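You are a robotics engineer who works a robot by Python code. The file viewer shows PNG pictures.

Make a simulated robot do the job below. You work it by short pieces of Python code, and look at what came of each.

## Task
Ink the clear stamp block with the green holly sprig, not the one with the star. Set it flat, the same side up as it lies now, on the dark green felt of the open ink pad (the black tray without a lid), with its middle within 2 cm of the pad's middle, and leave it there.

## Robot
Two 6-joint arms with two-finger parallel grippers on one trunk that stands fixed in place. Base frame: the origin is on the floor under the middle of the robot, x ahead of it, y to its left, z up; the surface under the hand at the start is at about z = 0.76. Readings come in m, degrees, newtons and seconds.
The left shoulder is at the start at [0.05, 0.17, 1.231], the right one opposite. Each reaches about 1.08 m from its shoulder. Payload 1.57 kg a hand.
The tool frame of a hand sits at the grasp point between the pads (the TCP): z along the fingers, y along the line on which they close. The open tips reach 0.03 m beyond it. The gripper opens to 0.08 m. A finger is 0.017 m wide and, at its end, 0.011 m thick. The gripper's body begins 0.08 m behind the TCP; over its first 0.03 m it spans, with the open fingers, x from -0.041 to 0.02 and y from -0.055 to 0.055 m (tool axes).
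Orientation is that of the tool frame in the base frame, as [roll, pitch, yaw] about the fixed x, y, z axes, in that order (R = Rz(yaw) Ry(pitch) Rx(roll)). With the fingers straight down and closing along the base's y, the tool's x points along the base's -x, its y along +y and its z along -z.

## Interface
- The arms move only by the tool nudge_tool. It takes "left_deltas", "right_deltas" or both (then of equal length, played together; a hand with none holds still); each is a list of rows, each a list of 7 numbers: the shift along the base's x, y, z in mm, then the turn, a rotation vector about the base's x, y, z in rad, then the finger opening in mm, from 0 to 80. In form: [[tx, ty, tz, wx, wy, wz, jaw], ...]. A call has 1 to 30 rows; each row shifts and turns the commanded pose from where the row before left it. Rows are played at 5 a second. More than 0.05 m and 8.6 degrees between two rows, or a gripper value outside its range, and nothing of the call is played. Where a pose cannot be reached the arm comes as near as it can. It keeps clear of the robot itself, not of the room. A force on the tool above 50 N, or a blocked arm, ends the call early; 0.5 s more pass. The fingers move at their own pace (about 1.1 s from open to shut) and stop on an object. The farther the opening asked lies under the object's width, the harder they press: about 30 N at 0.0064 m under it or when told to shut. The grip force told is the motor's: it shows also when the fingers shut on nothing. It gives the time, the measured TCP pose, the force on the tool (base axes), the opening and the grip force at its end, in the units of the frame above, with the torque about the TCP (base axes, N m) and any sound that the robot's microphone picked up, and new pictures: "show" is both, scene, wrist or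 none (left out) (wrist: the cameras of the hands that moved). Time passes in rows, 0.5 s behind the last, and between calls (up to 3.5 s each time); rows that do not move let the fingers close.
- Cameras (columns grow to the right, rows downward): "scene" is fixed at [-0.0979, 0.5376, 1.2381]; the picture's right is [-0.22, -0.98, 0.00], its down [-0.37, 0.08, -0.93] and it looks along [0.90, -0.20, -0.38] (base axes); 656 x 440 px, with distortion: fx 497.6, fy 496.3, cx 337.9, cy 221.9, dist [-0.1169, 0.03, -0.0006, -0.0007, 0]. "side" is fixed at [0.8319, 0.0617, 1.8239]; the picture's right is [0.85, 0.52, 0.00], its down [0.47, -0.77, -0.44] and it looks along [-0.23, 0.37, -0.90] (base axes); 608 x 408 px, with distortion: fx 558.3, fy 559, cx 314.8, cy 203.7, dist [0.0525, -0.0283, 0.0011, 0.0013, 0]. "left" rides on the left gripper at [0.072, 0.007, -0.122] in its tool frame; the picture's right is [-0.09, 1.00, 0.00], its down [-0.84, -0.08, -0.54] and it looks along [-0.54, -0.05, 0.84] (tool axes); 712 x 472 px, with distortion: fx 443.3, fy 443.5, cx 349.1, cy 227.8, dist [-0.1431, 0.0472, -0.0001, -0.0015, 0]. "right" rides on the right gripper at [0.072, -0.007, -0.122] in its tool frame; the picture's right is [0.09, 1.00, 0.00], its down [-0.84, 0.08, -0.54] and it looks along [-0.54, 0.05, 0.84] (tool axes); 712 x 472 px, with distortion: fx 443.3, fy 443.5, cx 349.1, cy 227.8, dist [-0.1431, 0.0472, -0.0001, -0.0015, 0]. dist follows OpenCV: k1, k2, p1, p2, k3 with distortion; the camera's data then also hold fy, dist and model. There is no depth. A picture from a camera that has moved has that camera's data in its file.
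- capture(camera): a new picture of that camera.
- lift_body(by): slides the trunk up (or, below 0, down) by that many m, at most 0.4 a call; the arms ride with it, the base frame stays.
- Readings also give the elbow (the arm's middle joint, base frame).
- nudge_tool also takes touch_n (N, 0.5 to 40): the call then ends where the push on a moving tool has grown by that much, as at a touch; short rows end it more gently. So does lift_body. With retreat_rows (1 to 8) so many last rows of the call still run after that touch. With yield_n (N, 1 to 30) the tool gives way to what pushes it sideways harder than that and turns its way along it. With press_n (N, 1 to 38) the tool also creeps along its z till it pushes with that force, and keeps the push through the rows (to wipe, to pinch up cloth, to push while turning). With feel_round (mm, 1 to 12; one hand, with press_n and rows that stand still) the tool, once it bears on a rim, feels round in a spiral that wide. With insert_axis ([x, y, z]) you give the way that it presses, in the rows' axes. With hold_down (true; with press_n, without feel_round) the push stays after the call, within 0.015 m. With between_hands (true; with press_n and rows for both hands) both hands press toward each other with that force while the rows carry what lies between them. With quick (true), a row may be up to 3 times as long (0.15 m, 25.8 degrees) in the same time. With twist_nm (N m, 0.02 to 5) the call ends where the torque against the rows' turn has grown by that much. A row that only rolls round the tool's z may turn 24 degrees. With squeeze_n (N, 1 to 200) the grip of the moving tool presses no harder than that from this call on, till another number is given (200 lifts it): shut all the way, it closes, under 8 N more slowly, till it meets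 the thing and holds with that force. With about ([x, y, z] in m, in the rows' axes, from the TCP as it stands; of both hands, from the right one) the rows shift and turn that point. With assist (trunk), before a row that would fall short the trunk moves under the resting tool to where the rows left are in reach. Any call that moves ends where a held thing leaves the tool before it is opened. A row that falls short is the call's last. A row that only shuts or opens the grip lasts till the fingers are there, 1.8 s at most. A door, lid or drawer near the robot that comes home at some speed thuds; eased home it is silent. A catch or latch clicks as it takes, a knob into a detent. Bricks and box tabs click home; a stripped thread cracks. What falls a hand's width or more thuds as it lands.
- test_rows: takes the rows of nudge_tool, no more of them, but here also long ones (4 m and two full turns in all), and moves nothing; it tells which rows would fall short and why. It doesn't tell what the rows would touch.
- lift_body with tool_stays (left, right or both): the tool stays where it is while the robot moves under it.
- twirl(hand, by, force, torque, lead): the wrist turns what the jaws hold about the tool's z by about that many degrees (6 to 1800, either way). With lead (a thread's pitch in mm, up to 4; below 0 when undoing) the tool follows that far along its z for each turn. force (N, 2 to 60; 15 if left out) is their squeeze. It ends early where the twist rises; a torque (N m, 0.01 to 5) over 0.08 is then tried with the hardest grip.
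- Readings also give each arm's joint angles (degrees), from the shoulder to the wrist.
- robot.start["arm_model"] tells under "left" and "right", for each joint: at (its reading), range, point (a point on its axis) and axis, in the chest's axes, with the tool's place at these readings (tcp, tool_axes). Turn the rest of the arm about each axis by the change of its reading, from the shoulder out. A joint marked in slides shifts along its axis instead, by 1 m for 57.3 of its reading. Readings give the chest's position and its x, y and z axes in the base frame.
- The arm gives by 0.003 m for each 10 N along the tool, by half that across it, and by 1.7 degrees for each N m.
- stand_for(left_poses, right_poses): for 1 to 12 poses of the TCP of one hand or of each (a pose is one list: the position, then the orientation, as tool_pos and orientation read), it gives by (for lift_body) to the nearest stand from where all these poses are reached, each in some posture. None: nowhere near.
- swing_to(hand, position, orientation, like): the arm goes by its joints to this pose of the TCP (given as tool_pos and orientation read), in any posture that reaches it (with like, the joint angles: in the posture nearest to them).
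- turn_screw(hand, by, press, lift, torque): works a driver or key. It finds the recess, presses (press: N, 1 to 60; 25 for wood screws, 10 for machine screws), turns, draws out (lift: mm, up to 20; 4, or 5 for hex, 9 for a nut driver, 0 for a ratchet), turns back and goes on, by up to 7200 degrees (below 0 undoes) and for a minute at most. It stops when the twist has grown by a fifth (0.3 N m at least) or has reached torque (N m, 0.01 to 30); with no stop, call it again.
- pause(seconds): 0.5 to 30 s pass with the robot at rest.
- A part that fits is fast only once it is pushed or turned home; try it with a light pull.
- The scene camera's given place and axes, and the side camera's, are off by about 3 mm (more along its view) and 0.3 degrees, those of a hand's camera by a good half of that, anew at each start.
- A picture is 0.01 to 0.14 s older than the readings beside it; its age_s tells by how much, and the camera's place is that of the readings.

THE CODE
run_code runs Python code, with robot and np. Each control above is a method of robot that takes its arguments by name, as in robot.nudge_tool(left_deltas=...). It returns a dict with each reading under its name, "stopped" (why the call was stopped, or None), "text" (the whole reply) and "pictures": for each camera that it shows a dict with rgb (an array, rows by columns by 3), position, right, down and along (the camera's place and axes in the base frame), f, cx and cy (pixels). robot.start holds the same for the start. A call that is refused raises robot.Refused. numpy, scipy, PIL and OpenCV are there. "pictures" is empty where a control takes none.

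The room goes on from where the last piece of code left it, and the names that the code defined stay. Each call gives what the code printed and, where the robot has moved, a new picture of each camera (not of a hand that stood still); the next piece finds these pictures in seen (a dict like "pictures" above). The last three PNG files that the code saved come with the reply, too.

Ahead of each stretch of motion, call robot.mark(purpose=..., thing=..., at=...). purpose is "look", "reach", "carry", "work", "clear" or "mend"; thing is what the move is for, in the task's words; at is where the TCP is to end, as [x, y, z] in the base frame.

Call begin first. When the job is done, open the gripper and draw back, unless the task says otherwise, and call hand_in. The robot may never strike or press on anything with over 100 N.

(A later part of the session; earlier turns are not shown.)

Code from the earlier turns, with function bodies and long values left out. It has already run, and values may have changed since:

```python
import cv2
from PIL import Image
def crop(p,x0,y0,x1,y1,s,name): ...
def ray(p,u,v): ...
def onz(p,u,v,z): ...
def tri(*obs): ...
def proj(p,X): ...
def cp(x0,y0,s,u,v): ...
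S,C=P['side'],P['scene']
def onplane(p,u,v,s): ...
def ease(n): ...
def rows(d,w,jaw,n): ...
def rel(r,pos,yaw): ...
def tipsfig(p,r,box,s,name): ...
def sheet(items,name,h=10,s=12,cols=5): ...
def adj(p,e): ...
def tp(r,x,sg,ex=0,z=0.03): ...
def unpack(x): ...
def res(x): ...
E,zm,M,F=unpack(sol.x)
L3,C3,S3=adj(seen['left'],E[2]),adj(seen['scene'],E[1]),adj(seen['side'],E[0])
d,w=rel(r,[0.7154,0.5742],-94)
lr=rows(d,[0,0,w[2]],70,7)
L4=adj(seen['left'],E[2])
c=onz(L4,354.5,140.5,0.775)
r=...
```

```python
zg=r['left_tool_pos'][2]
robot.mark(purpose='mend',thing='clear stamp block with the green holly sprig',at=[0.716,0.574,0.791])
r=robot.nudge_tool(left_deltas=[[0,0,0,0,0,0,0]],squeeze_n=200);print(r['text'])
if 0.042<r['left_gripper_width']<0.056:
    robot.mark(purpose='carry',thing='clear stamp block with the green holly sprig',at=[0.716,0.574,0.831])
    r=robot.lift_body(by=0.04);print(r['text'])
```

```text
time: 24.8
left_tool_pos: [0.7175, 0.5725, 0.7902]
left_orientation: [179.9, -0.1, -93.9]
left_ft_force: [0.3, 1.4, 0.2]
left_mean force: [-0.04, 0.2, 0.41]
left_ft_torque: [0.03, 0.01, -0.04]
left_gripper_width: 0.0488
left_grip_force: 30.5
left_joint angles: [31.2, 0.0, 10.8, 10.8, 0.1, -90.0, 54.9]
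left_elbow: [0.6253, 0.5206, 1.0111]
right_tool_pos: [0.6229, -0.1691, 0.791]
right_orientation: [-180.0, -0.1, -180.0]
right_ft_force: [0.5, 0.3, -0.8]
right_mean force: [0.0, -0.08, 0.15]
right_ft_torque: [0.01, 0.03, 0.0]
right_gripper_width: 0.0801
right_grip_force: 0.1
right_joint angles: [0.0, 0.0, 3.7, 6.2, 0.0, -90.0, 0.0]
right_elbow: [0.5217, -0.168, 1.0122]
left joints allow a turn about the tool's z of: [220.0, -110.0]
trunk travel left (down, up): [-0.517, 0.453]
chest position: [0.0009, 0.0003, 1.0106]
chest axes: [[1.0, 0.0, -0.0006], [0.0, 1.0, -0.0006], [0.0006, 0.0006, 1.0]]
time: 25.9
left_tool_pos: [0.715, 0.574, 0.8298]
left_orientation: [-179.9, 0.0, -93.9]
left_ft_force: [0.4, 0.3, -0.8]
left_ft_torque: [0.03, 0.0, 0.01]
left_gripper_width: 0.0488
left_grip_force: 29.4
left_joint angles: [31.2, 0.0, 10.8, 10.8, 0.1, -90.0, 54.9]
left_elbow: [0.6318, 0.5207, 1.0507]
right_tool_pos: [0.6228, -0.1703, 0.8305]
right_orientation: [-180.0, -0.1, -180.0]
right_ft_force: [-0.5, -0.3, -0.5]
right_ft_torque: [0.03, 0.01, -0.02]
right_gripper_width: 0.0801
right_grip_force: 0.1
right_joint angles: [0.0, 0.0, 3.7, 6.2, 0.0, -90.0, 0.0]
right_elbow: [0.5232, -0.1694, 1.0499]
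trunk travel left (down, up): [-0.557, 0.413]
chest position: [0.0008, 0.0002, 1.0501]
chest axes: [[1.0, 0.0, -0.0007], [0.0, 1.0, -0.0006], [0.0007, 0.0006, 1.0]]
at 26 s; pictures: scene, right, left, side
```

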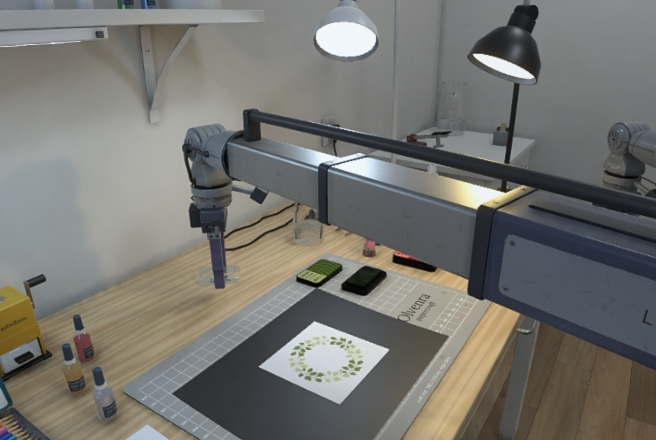

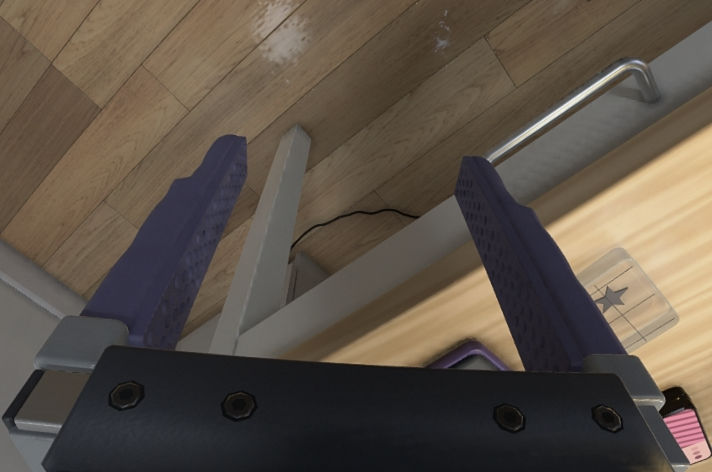

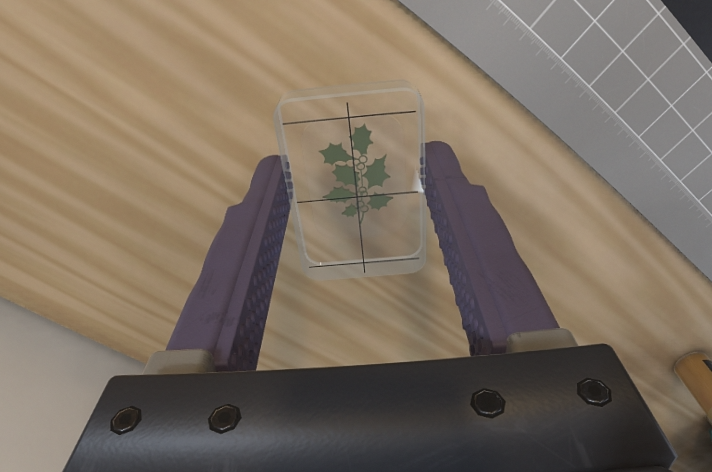

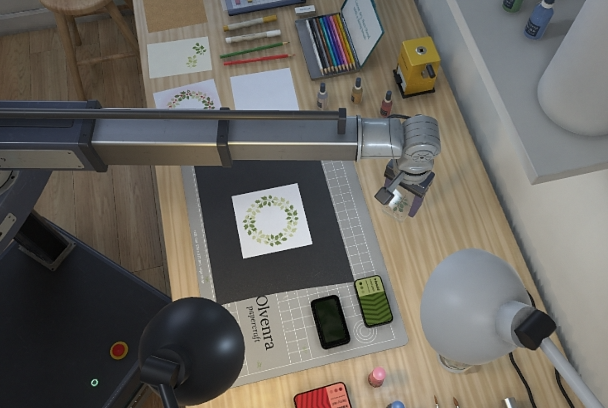

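```python
robot.mark(purpose='carry',thing='clear stamp block with the green holly sprig',at=[0.714,0.3015,0.83])
d,w=rel(r,[0.714,0.3015],-44)
lr=rows(d,[0,0,w[2]],0,18)
t=robot.test_rows(left_deltas=lr)['text'];print(t)
if t.startswith('every'):
    r=robot.nudge_tool(left_deltas=lr);print(r['text'])
```

```text
every row is in reach
time: 30.6
left_tool_pos: [0.7128, 0.3017, 0.8302]
left_orientation: [-179.8, -0.2, -43.8]
left_ft_force: [-0.1, 0.3, -0.8]
left_ft_torque: [-0.01, -0.02, -0.05]
left_gripper_width: 0.0488
left_grip_force: 29.8
left_joint angles: [11.2, 0.0, 7.9, 7.9, 0.0, -89.7, 125.0]
left_elbow: [0.6147, 0.2824, 1.0523]
right_tool_pos: [0.6228, -0.1707, 0.8305]
right_orientation: [-180.0, -0.1, -180.0]
right_ft_force: [-0.2, -0.1, -0.1]
right_ft_torque: [-0.01, 0.02, 0.02]
right_gripper_width: 0.0801
right_grip_force: 0.0
right_joint angles: [0.0, 0.0, 3.7, 6.2, 0.0, -90.0, 0.0]
right_elbow: [0.5232, -0.1694, 1.0499]
left joints allow a turn about the tool's z of: [290.0, -40.0]
trunk travel left (down, up): [-0.557, 0.413]
chest position: [0.0008, -0.0002, 1.0502]
chest axes: [[1.0, 0.0, -0.0006], [0.0, 1.0, -0.0002], [0.0006, 0.0002, 1.0]]
at 31 s; pictures: scene, left, side
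```

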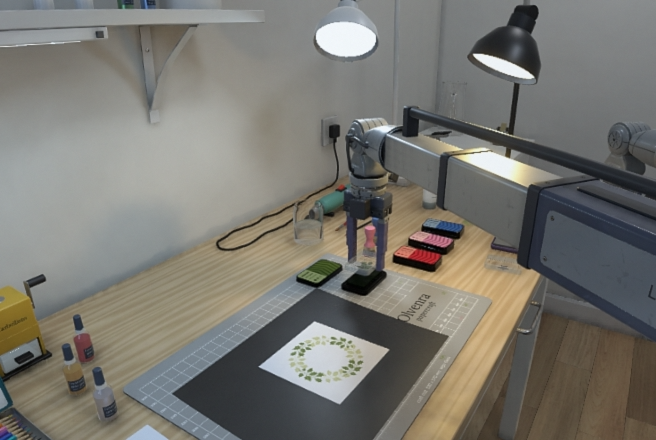

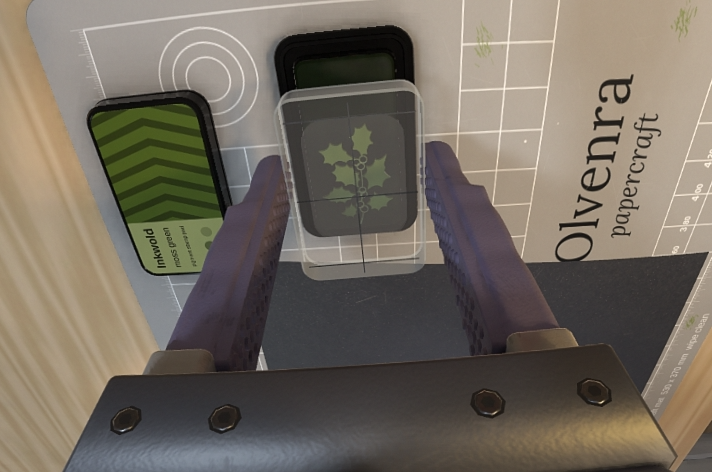

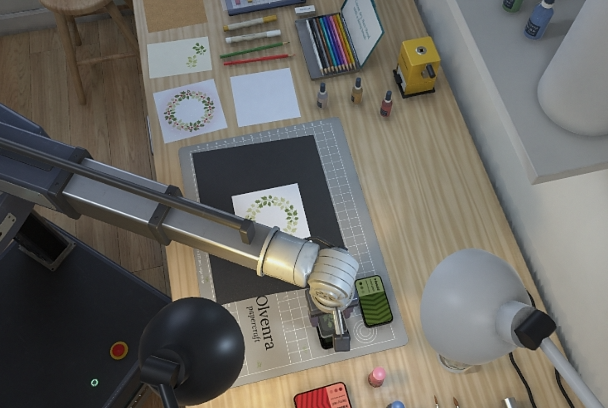

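```python
L5=adj(seen['left'],E[2])
bc=onz(L5,357,196.5,0.775+r['left_tool_pos'][2]-zg);print('block mid',bc,'felt',F[4:].mean(0))
box=(250,10,460,290);s=4
im=np.array(Image.fromarray((255*(np.asarray(L5['rgb'])/255.)**.6).astype(np.uint8)).crop(box).resize((210*s,280*s),Image.BICUBIC))
X=F[4:].copy();X[:,2]=0.778
cv2.polylines(im,[((proj(L5,X)+.5-box[:2])*s).astype(np.int32)],True,(255,0,0),1);Image.fromarray(im).save('a.png')
crop(seen['scene'],325,225,405,305,10,'b.png')
```

```text
block mid [0.7104 0.3041 0.815 ] felt [0.7128 0.3029 0.7765]
at 31 s; pictures: a.png, b.png
```

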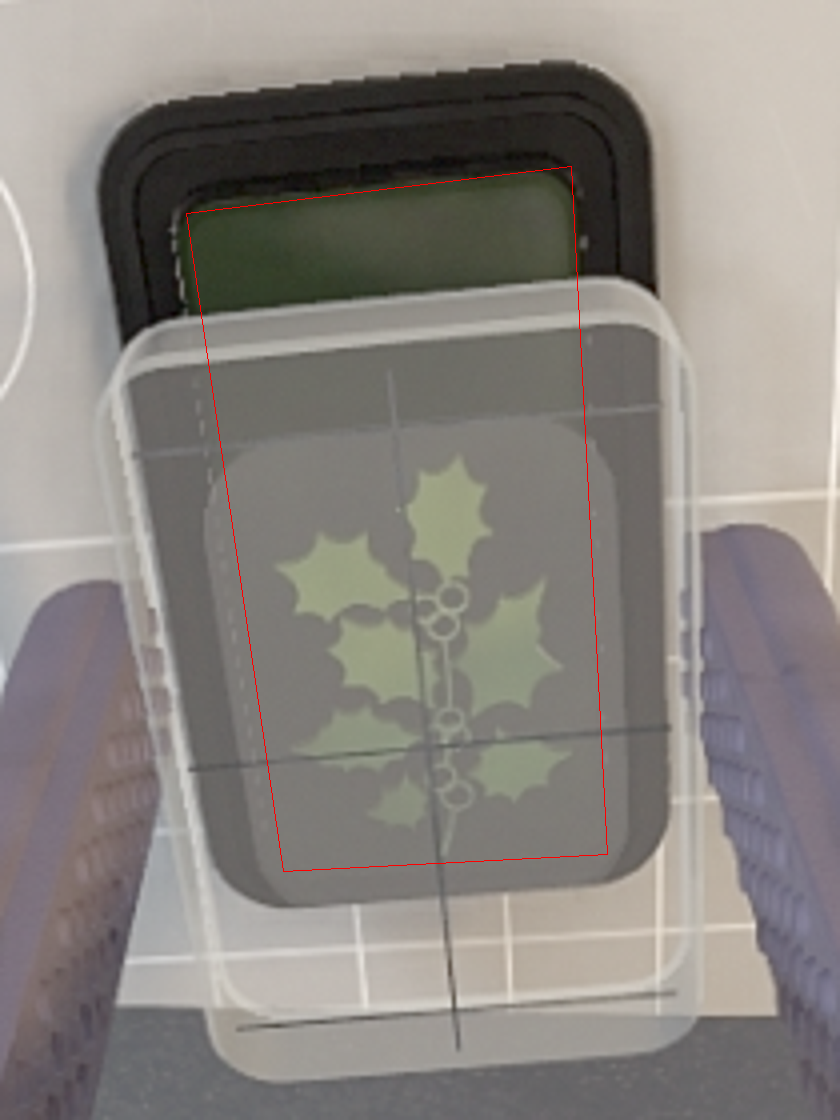

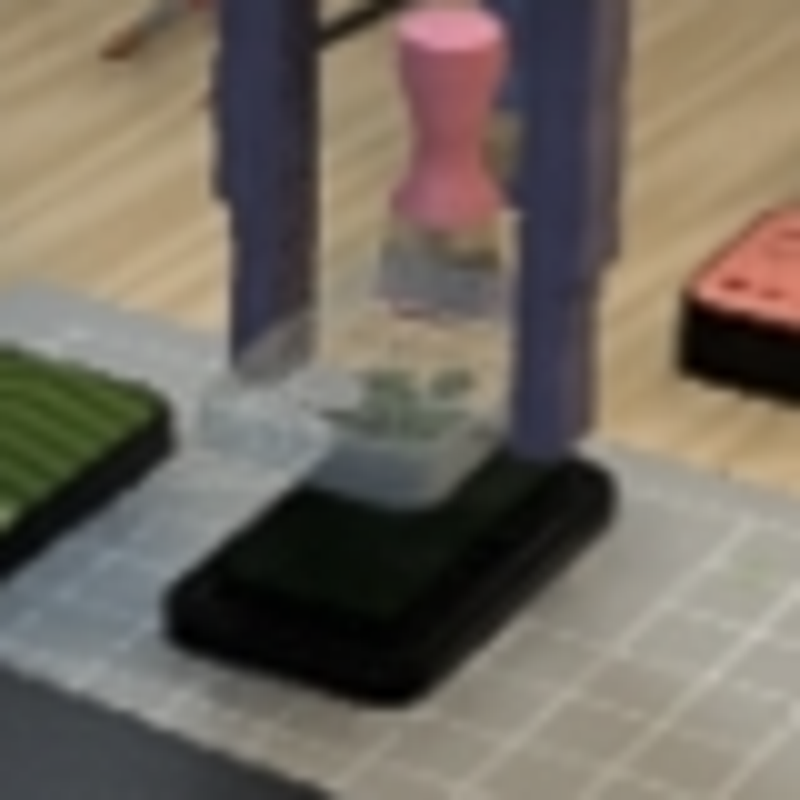

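```python
robot.mark(purpose='carry',thing='clear stamp block with the green holly sprig',at=[0.713,0.302,0.809])
r=robot.lift_body(by=-0.024,touch_n=2.5);print(r['text'])
```

```text
time: 32.7
left_tool_pos: [0.7139, 0.3008, 0.809]
left_orientation: [-179.9, -0.1, -43.8]
left_ft_force: [1.3, 0.1, 1.7]
left_ft_torque: [-0.02, 0.03, -0.03]
left_gripper_width: 0.0488
left_grip_force: 30.1
left_joint angles: [11.2, 0.0, 7.9, 7.9, 0.0, -89.8, 125.0]
left_elbow: [0.6139, 0.2801, 1.0309]
right_tool_pos: [0.6231, -0.17, 0.8096]
right_orientation: [-180.0, -0.1, -180.0]
right_ft_force: [-0.1, -0.3, 0.1]
right_ft_torque: [0.0, -0.01, 0.0]
right_gripper_width: 0.0801
right_grip_force: 0.1
right_joint angles: [0.0, 0.0, 3.8, 6.1, 0.0, -90.0, 0.0]
right_elbow: [0.5224, -0.1694, 1.0309]
trunk travel left (down, up): [-0.536, 0.434]
chest position: [0.0006, 0.0007, 1.0299]
chest axes: [[1.0, 0.0, -0.0005], [0.0, 1.0, -0.0002], [0.0005, 0.0002, 1.0]]
stopped: the force on the tool changed by as much as was asked; the commanded pose is now the measured one
at 33 s; pictures: scene, right, left, side
```

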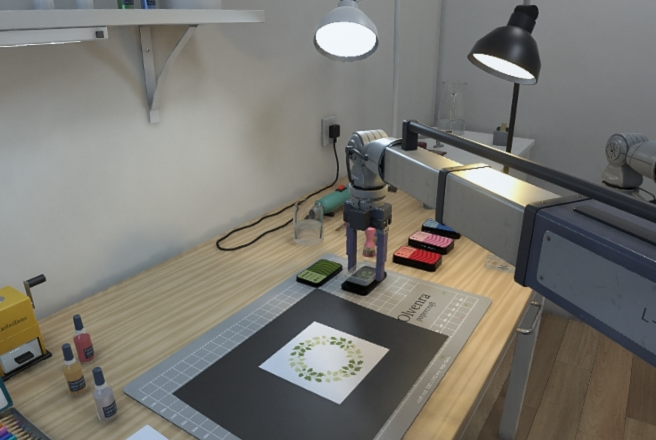

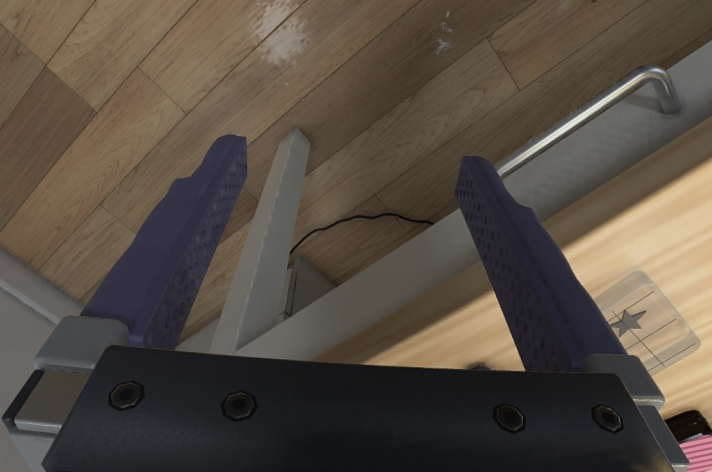

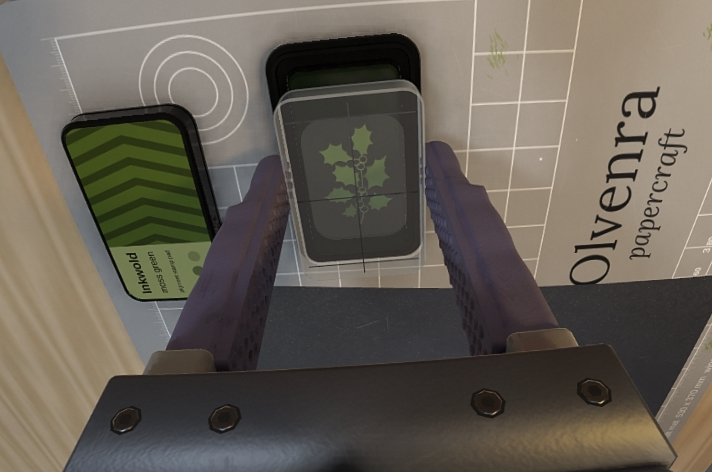

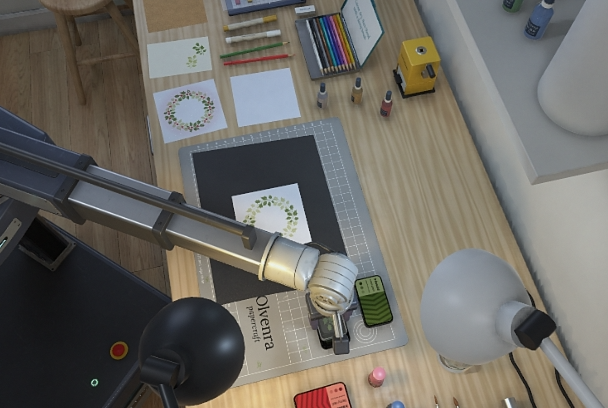

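```python
robot.mark(purpose='clear',thing='clear stamp block with the green holly sprig',at=[0.714,0.301,0.909])
r=robot.nudge_tool(left_deltas=[[0,0,0,0,0,0,76]]);print(r['text'])
if r['left_gripper_width']>0.068 and r['stopped'] is None:
    r=robot.lift_body(by=0.10);print(r['text'])
```

```text
time: 33.8
left_tool_pos: [0.7135, 0.3005, 0.8093]
left_orientation: [-179.9, -0.1, -43.8]
left_ft_force: [0.6, 0.4, -0.2]
left_mean force: [0.34, -0.07, 0.17]
left_ft_torque: [-0.01, -0.03, 0.0]
left_gripper_width: 0.076
left_grip_force: 0.1
left_joint angles: [11.2, 0.0, 7.9, 7.9, 0.0, -89.8, 125.1]
left_elbow: [0.6144, 0.2786, 1.0293]
right_tool_pos: [0.6226, -0.1696, 0.8099]
right_orientation: [-180.0, -0.1, -180.0]
right_ft_force: [-0.1, 0.3, 0.0]
right_mean force: [-0.22, -0.18, 0.1]
right_ft_torque: [0.01, -0.04, -0.02]
right_gripper_width: 0.0801
right_grip_force: 0.1
right_joint angles: [0.0, 0.0, 3.7, 6.1, 0.0, -90.0, 0.0]
right_elbow: [0.5229, -0.1737, 1.0309]
left joints allow a turn about the tool's z of: [290.0, -40.0]
trunk travel left (down, up): [-0.536, 0.434]
chest position: [0.0006, 0.0007, 1.0303]
chest axes: [[1.0, 0.0, -0.0006], [0.0, 1.0, -0.0002], [0.0006, 0.0002, 1.0]]
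time: 35.5
left_tool_pos: [0.7134, 0.3004, 0.9091]
left_orientation: [-179.9, -0.1, -43.8]
left_ft_force: [0.0, 0.1, -0.5]
left_ft_torque: [0.04, 0.01, 0.01]
left_gripper_width: 0.076
left_grip_force: 0.1
left_joint angles: [11.2, 0.0, 7.9, 7.9, 0.0, -89.8, 125.1]
left_elbow: [0.6163, 0.28, 1.1306]
right_tool_pos: [0.6225, -0.1701, 0.9093]
right_orientation: [-180.0, -0.1, -180.0]
right_ft_force: [0.3, 0.4, 0.8]
right_ft_torque: [0.0, 0.03, 0.02]
right_gripper_width: 0.0801
right_grip_force: 0.1
right_joint angles: [0.0, 0.0, 3.7, 6.1, 0.0, -90.0, 0.0]
right_elbow: [0.5244, -0.1689, 1.1265]
trunk travel left (down, up): [-0.636, 0.334]
chest position: [0.0014, 0.0, 1.1304]
chest axes: [[1.0, 0.0, -0.0007], [0.0, 1.0, -0.0002], [0.0007, 0.0002, 1.0]]
at 36 s; pictures: scene, right, left, side
```

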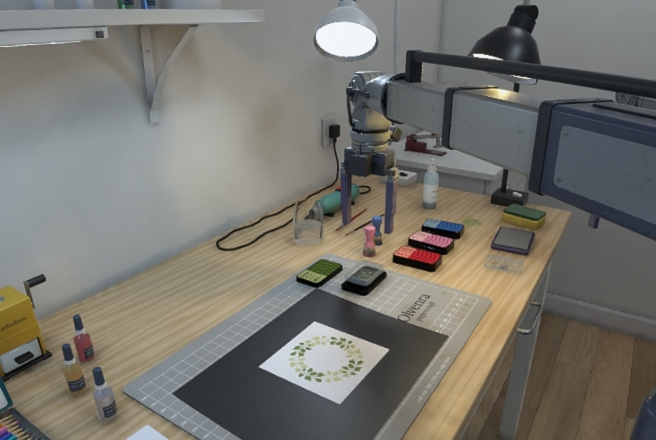

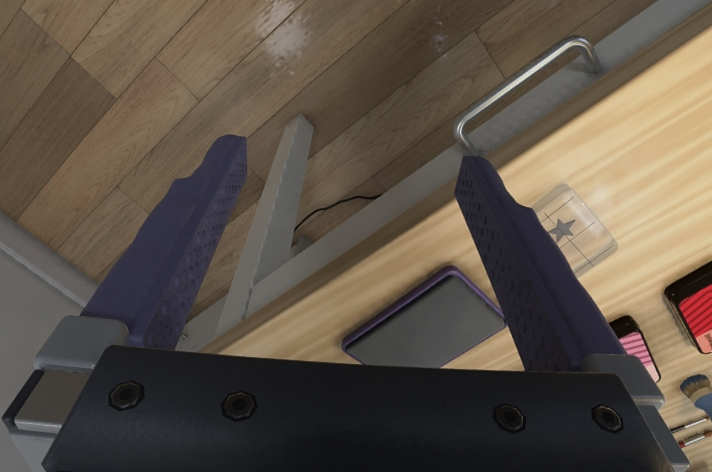

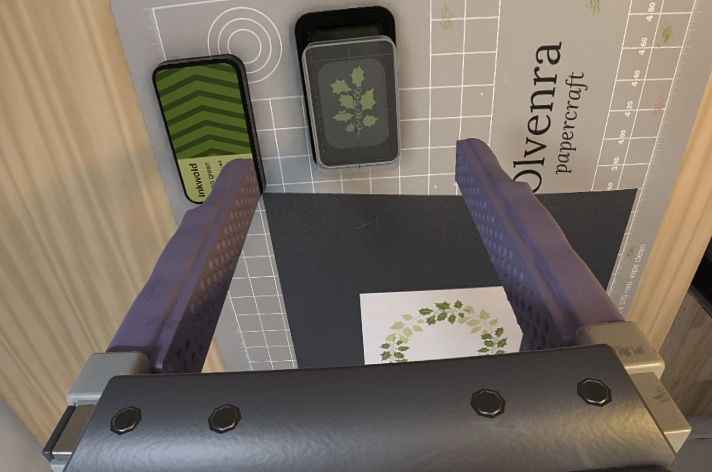

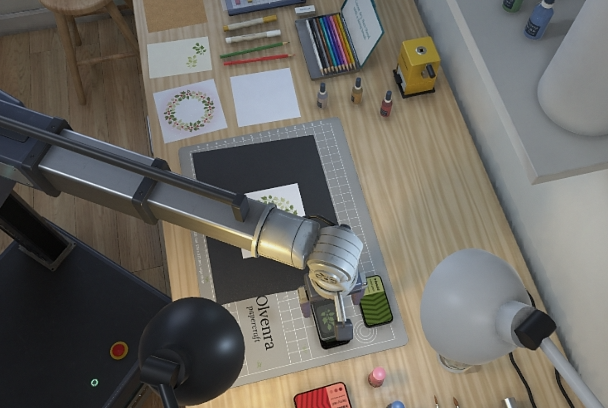

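```python
L6=adj(seen['left'],E[2])
b=onz(L6,354,111,0.794);print(b,np.linalg.norm(b[:2]-F[4:].mean(0)[:2]))
Image.fromarray((255*(np.asarray(L6['rgb'])/255.)**.65).astype(np.uint8)).crop((270,0,430,185)).resize((800,925),Image.BICUBIC).save('a.png')
crop(seen['scene'],285,245,405,305,8,'b.png')
Image.fromarray(np.clip(np.abs(np.asarray(seen['scene']['rgb'],float)-np.asarray(C['rgb'],float))*3,0,255).astype(np.uint8)).save('c.png')
```

```text
[0.7104 0.3053 0.794 ] 0.003374703053745544
at 36 s; pictures: a.png, b.png, c.png
```

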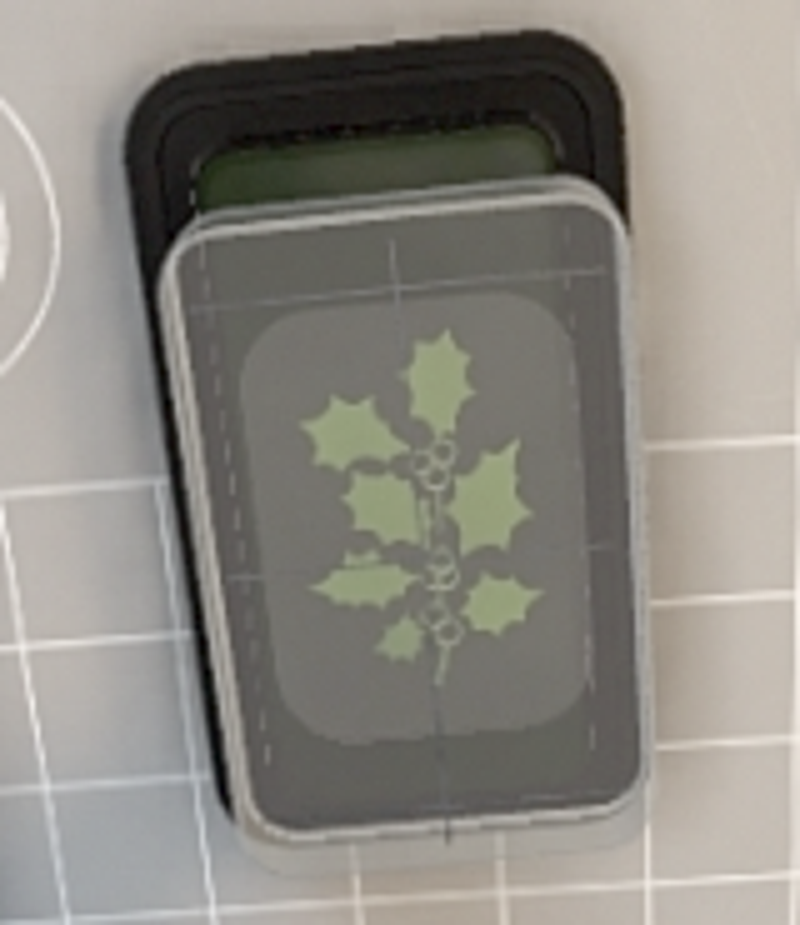

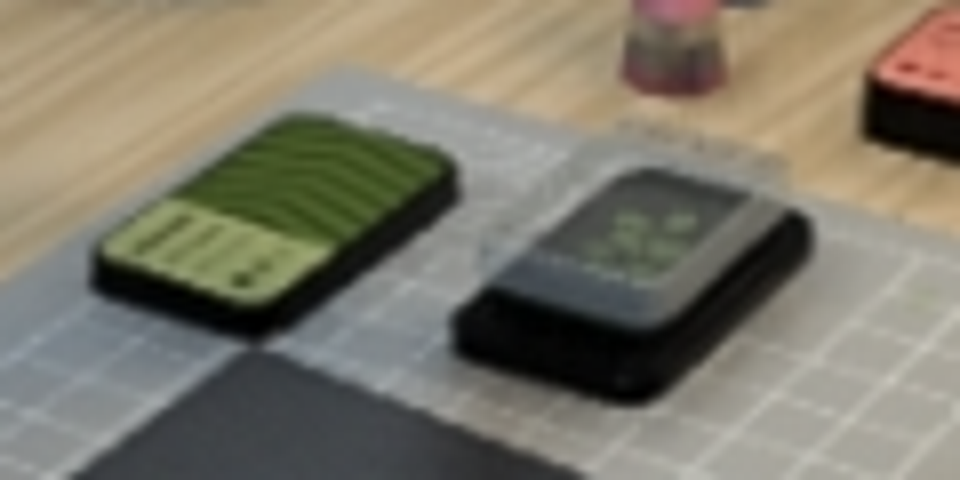

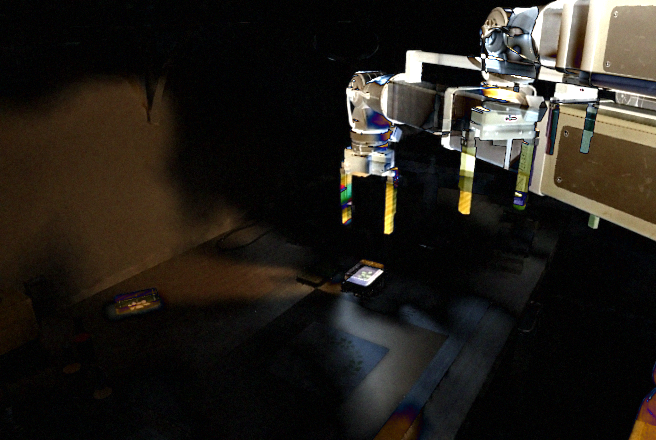

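Request:
hand_in()

```text
Handed in.
```

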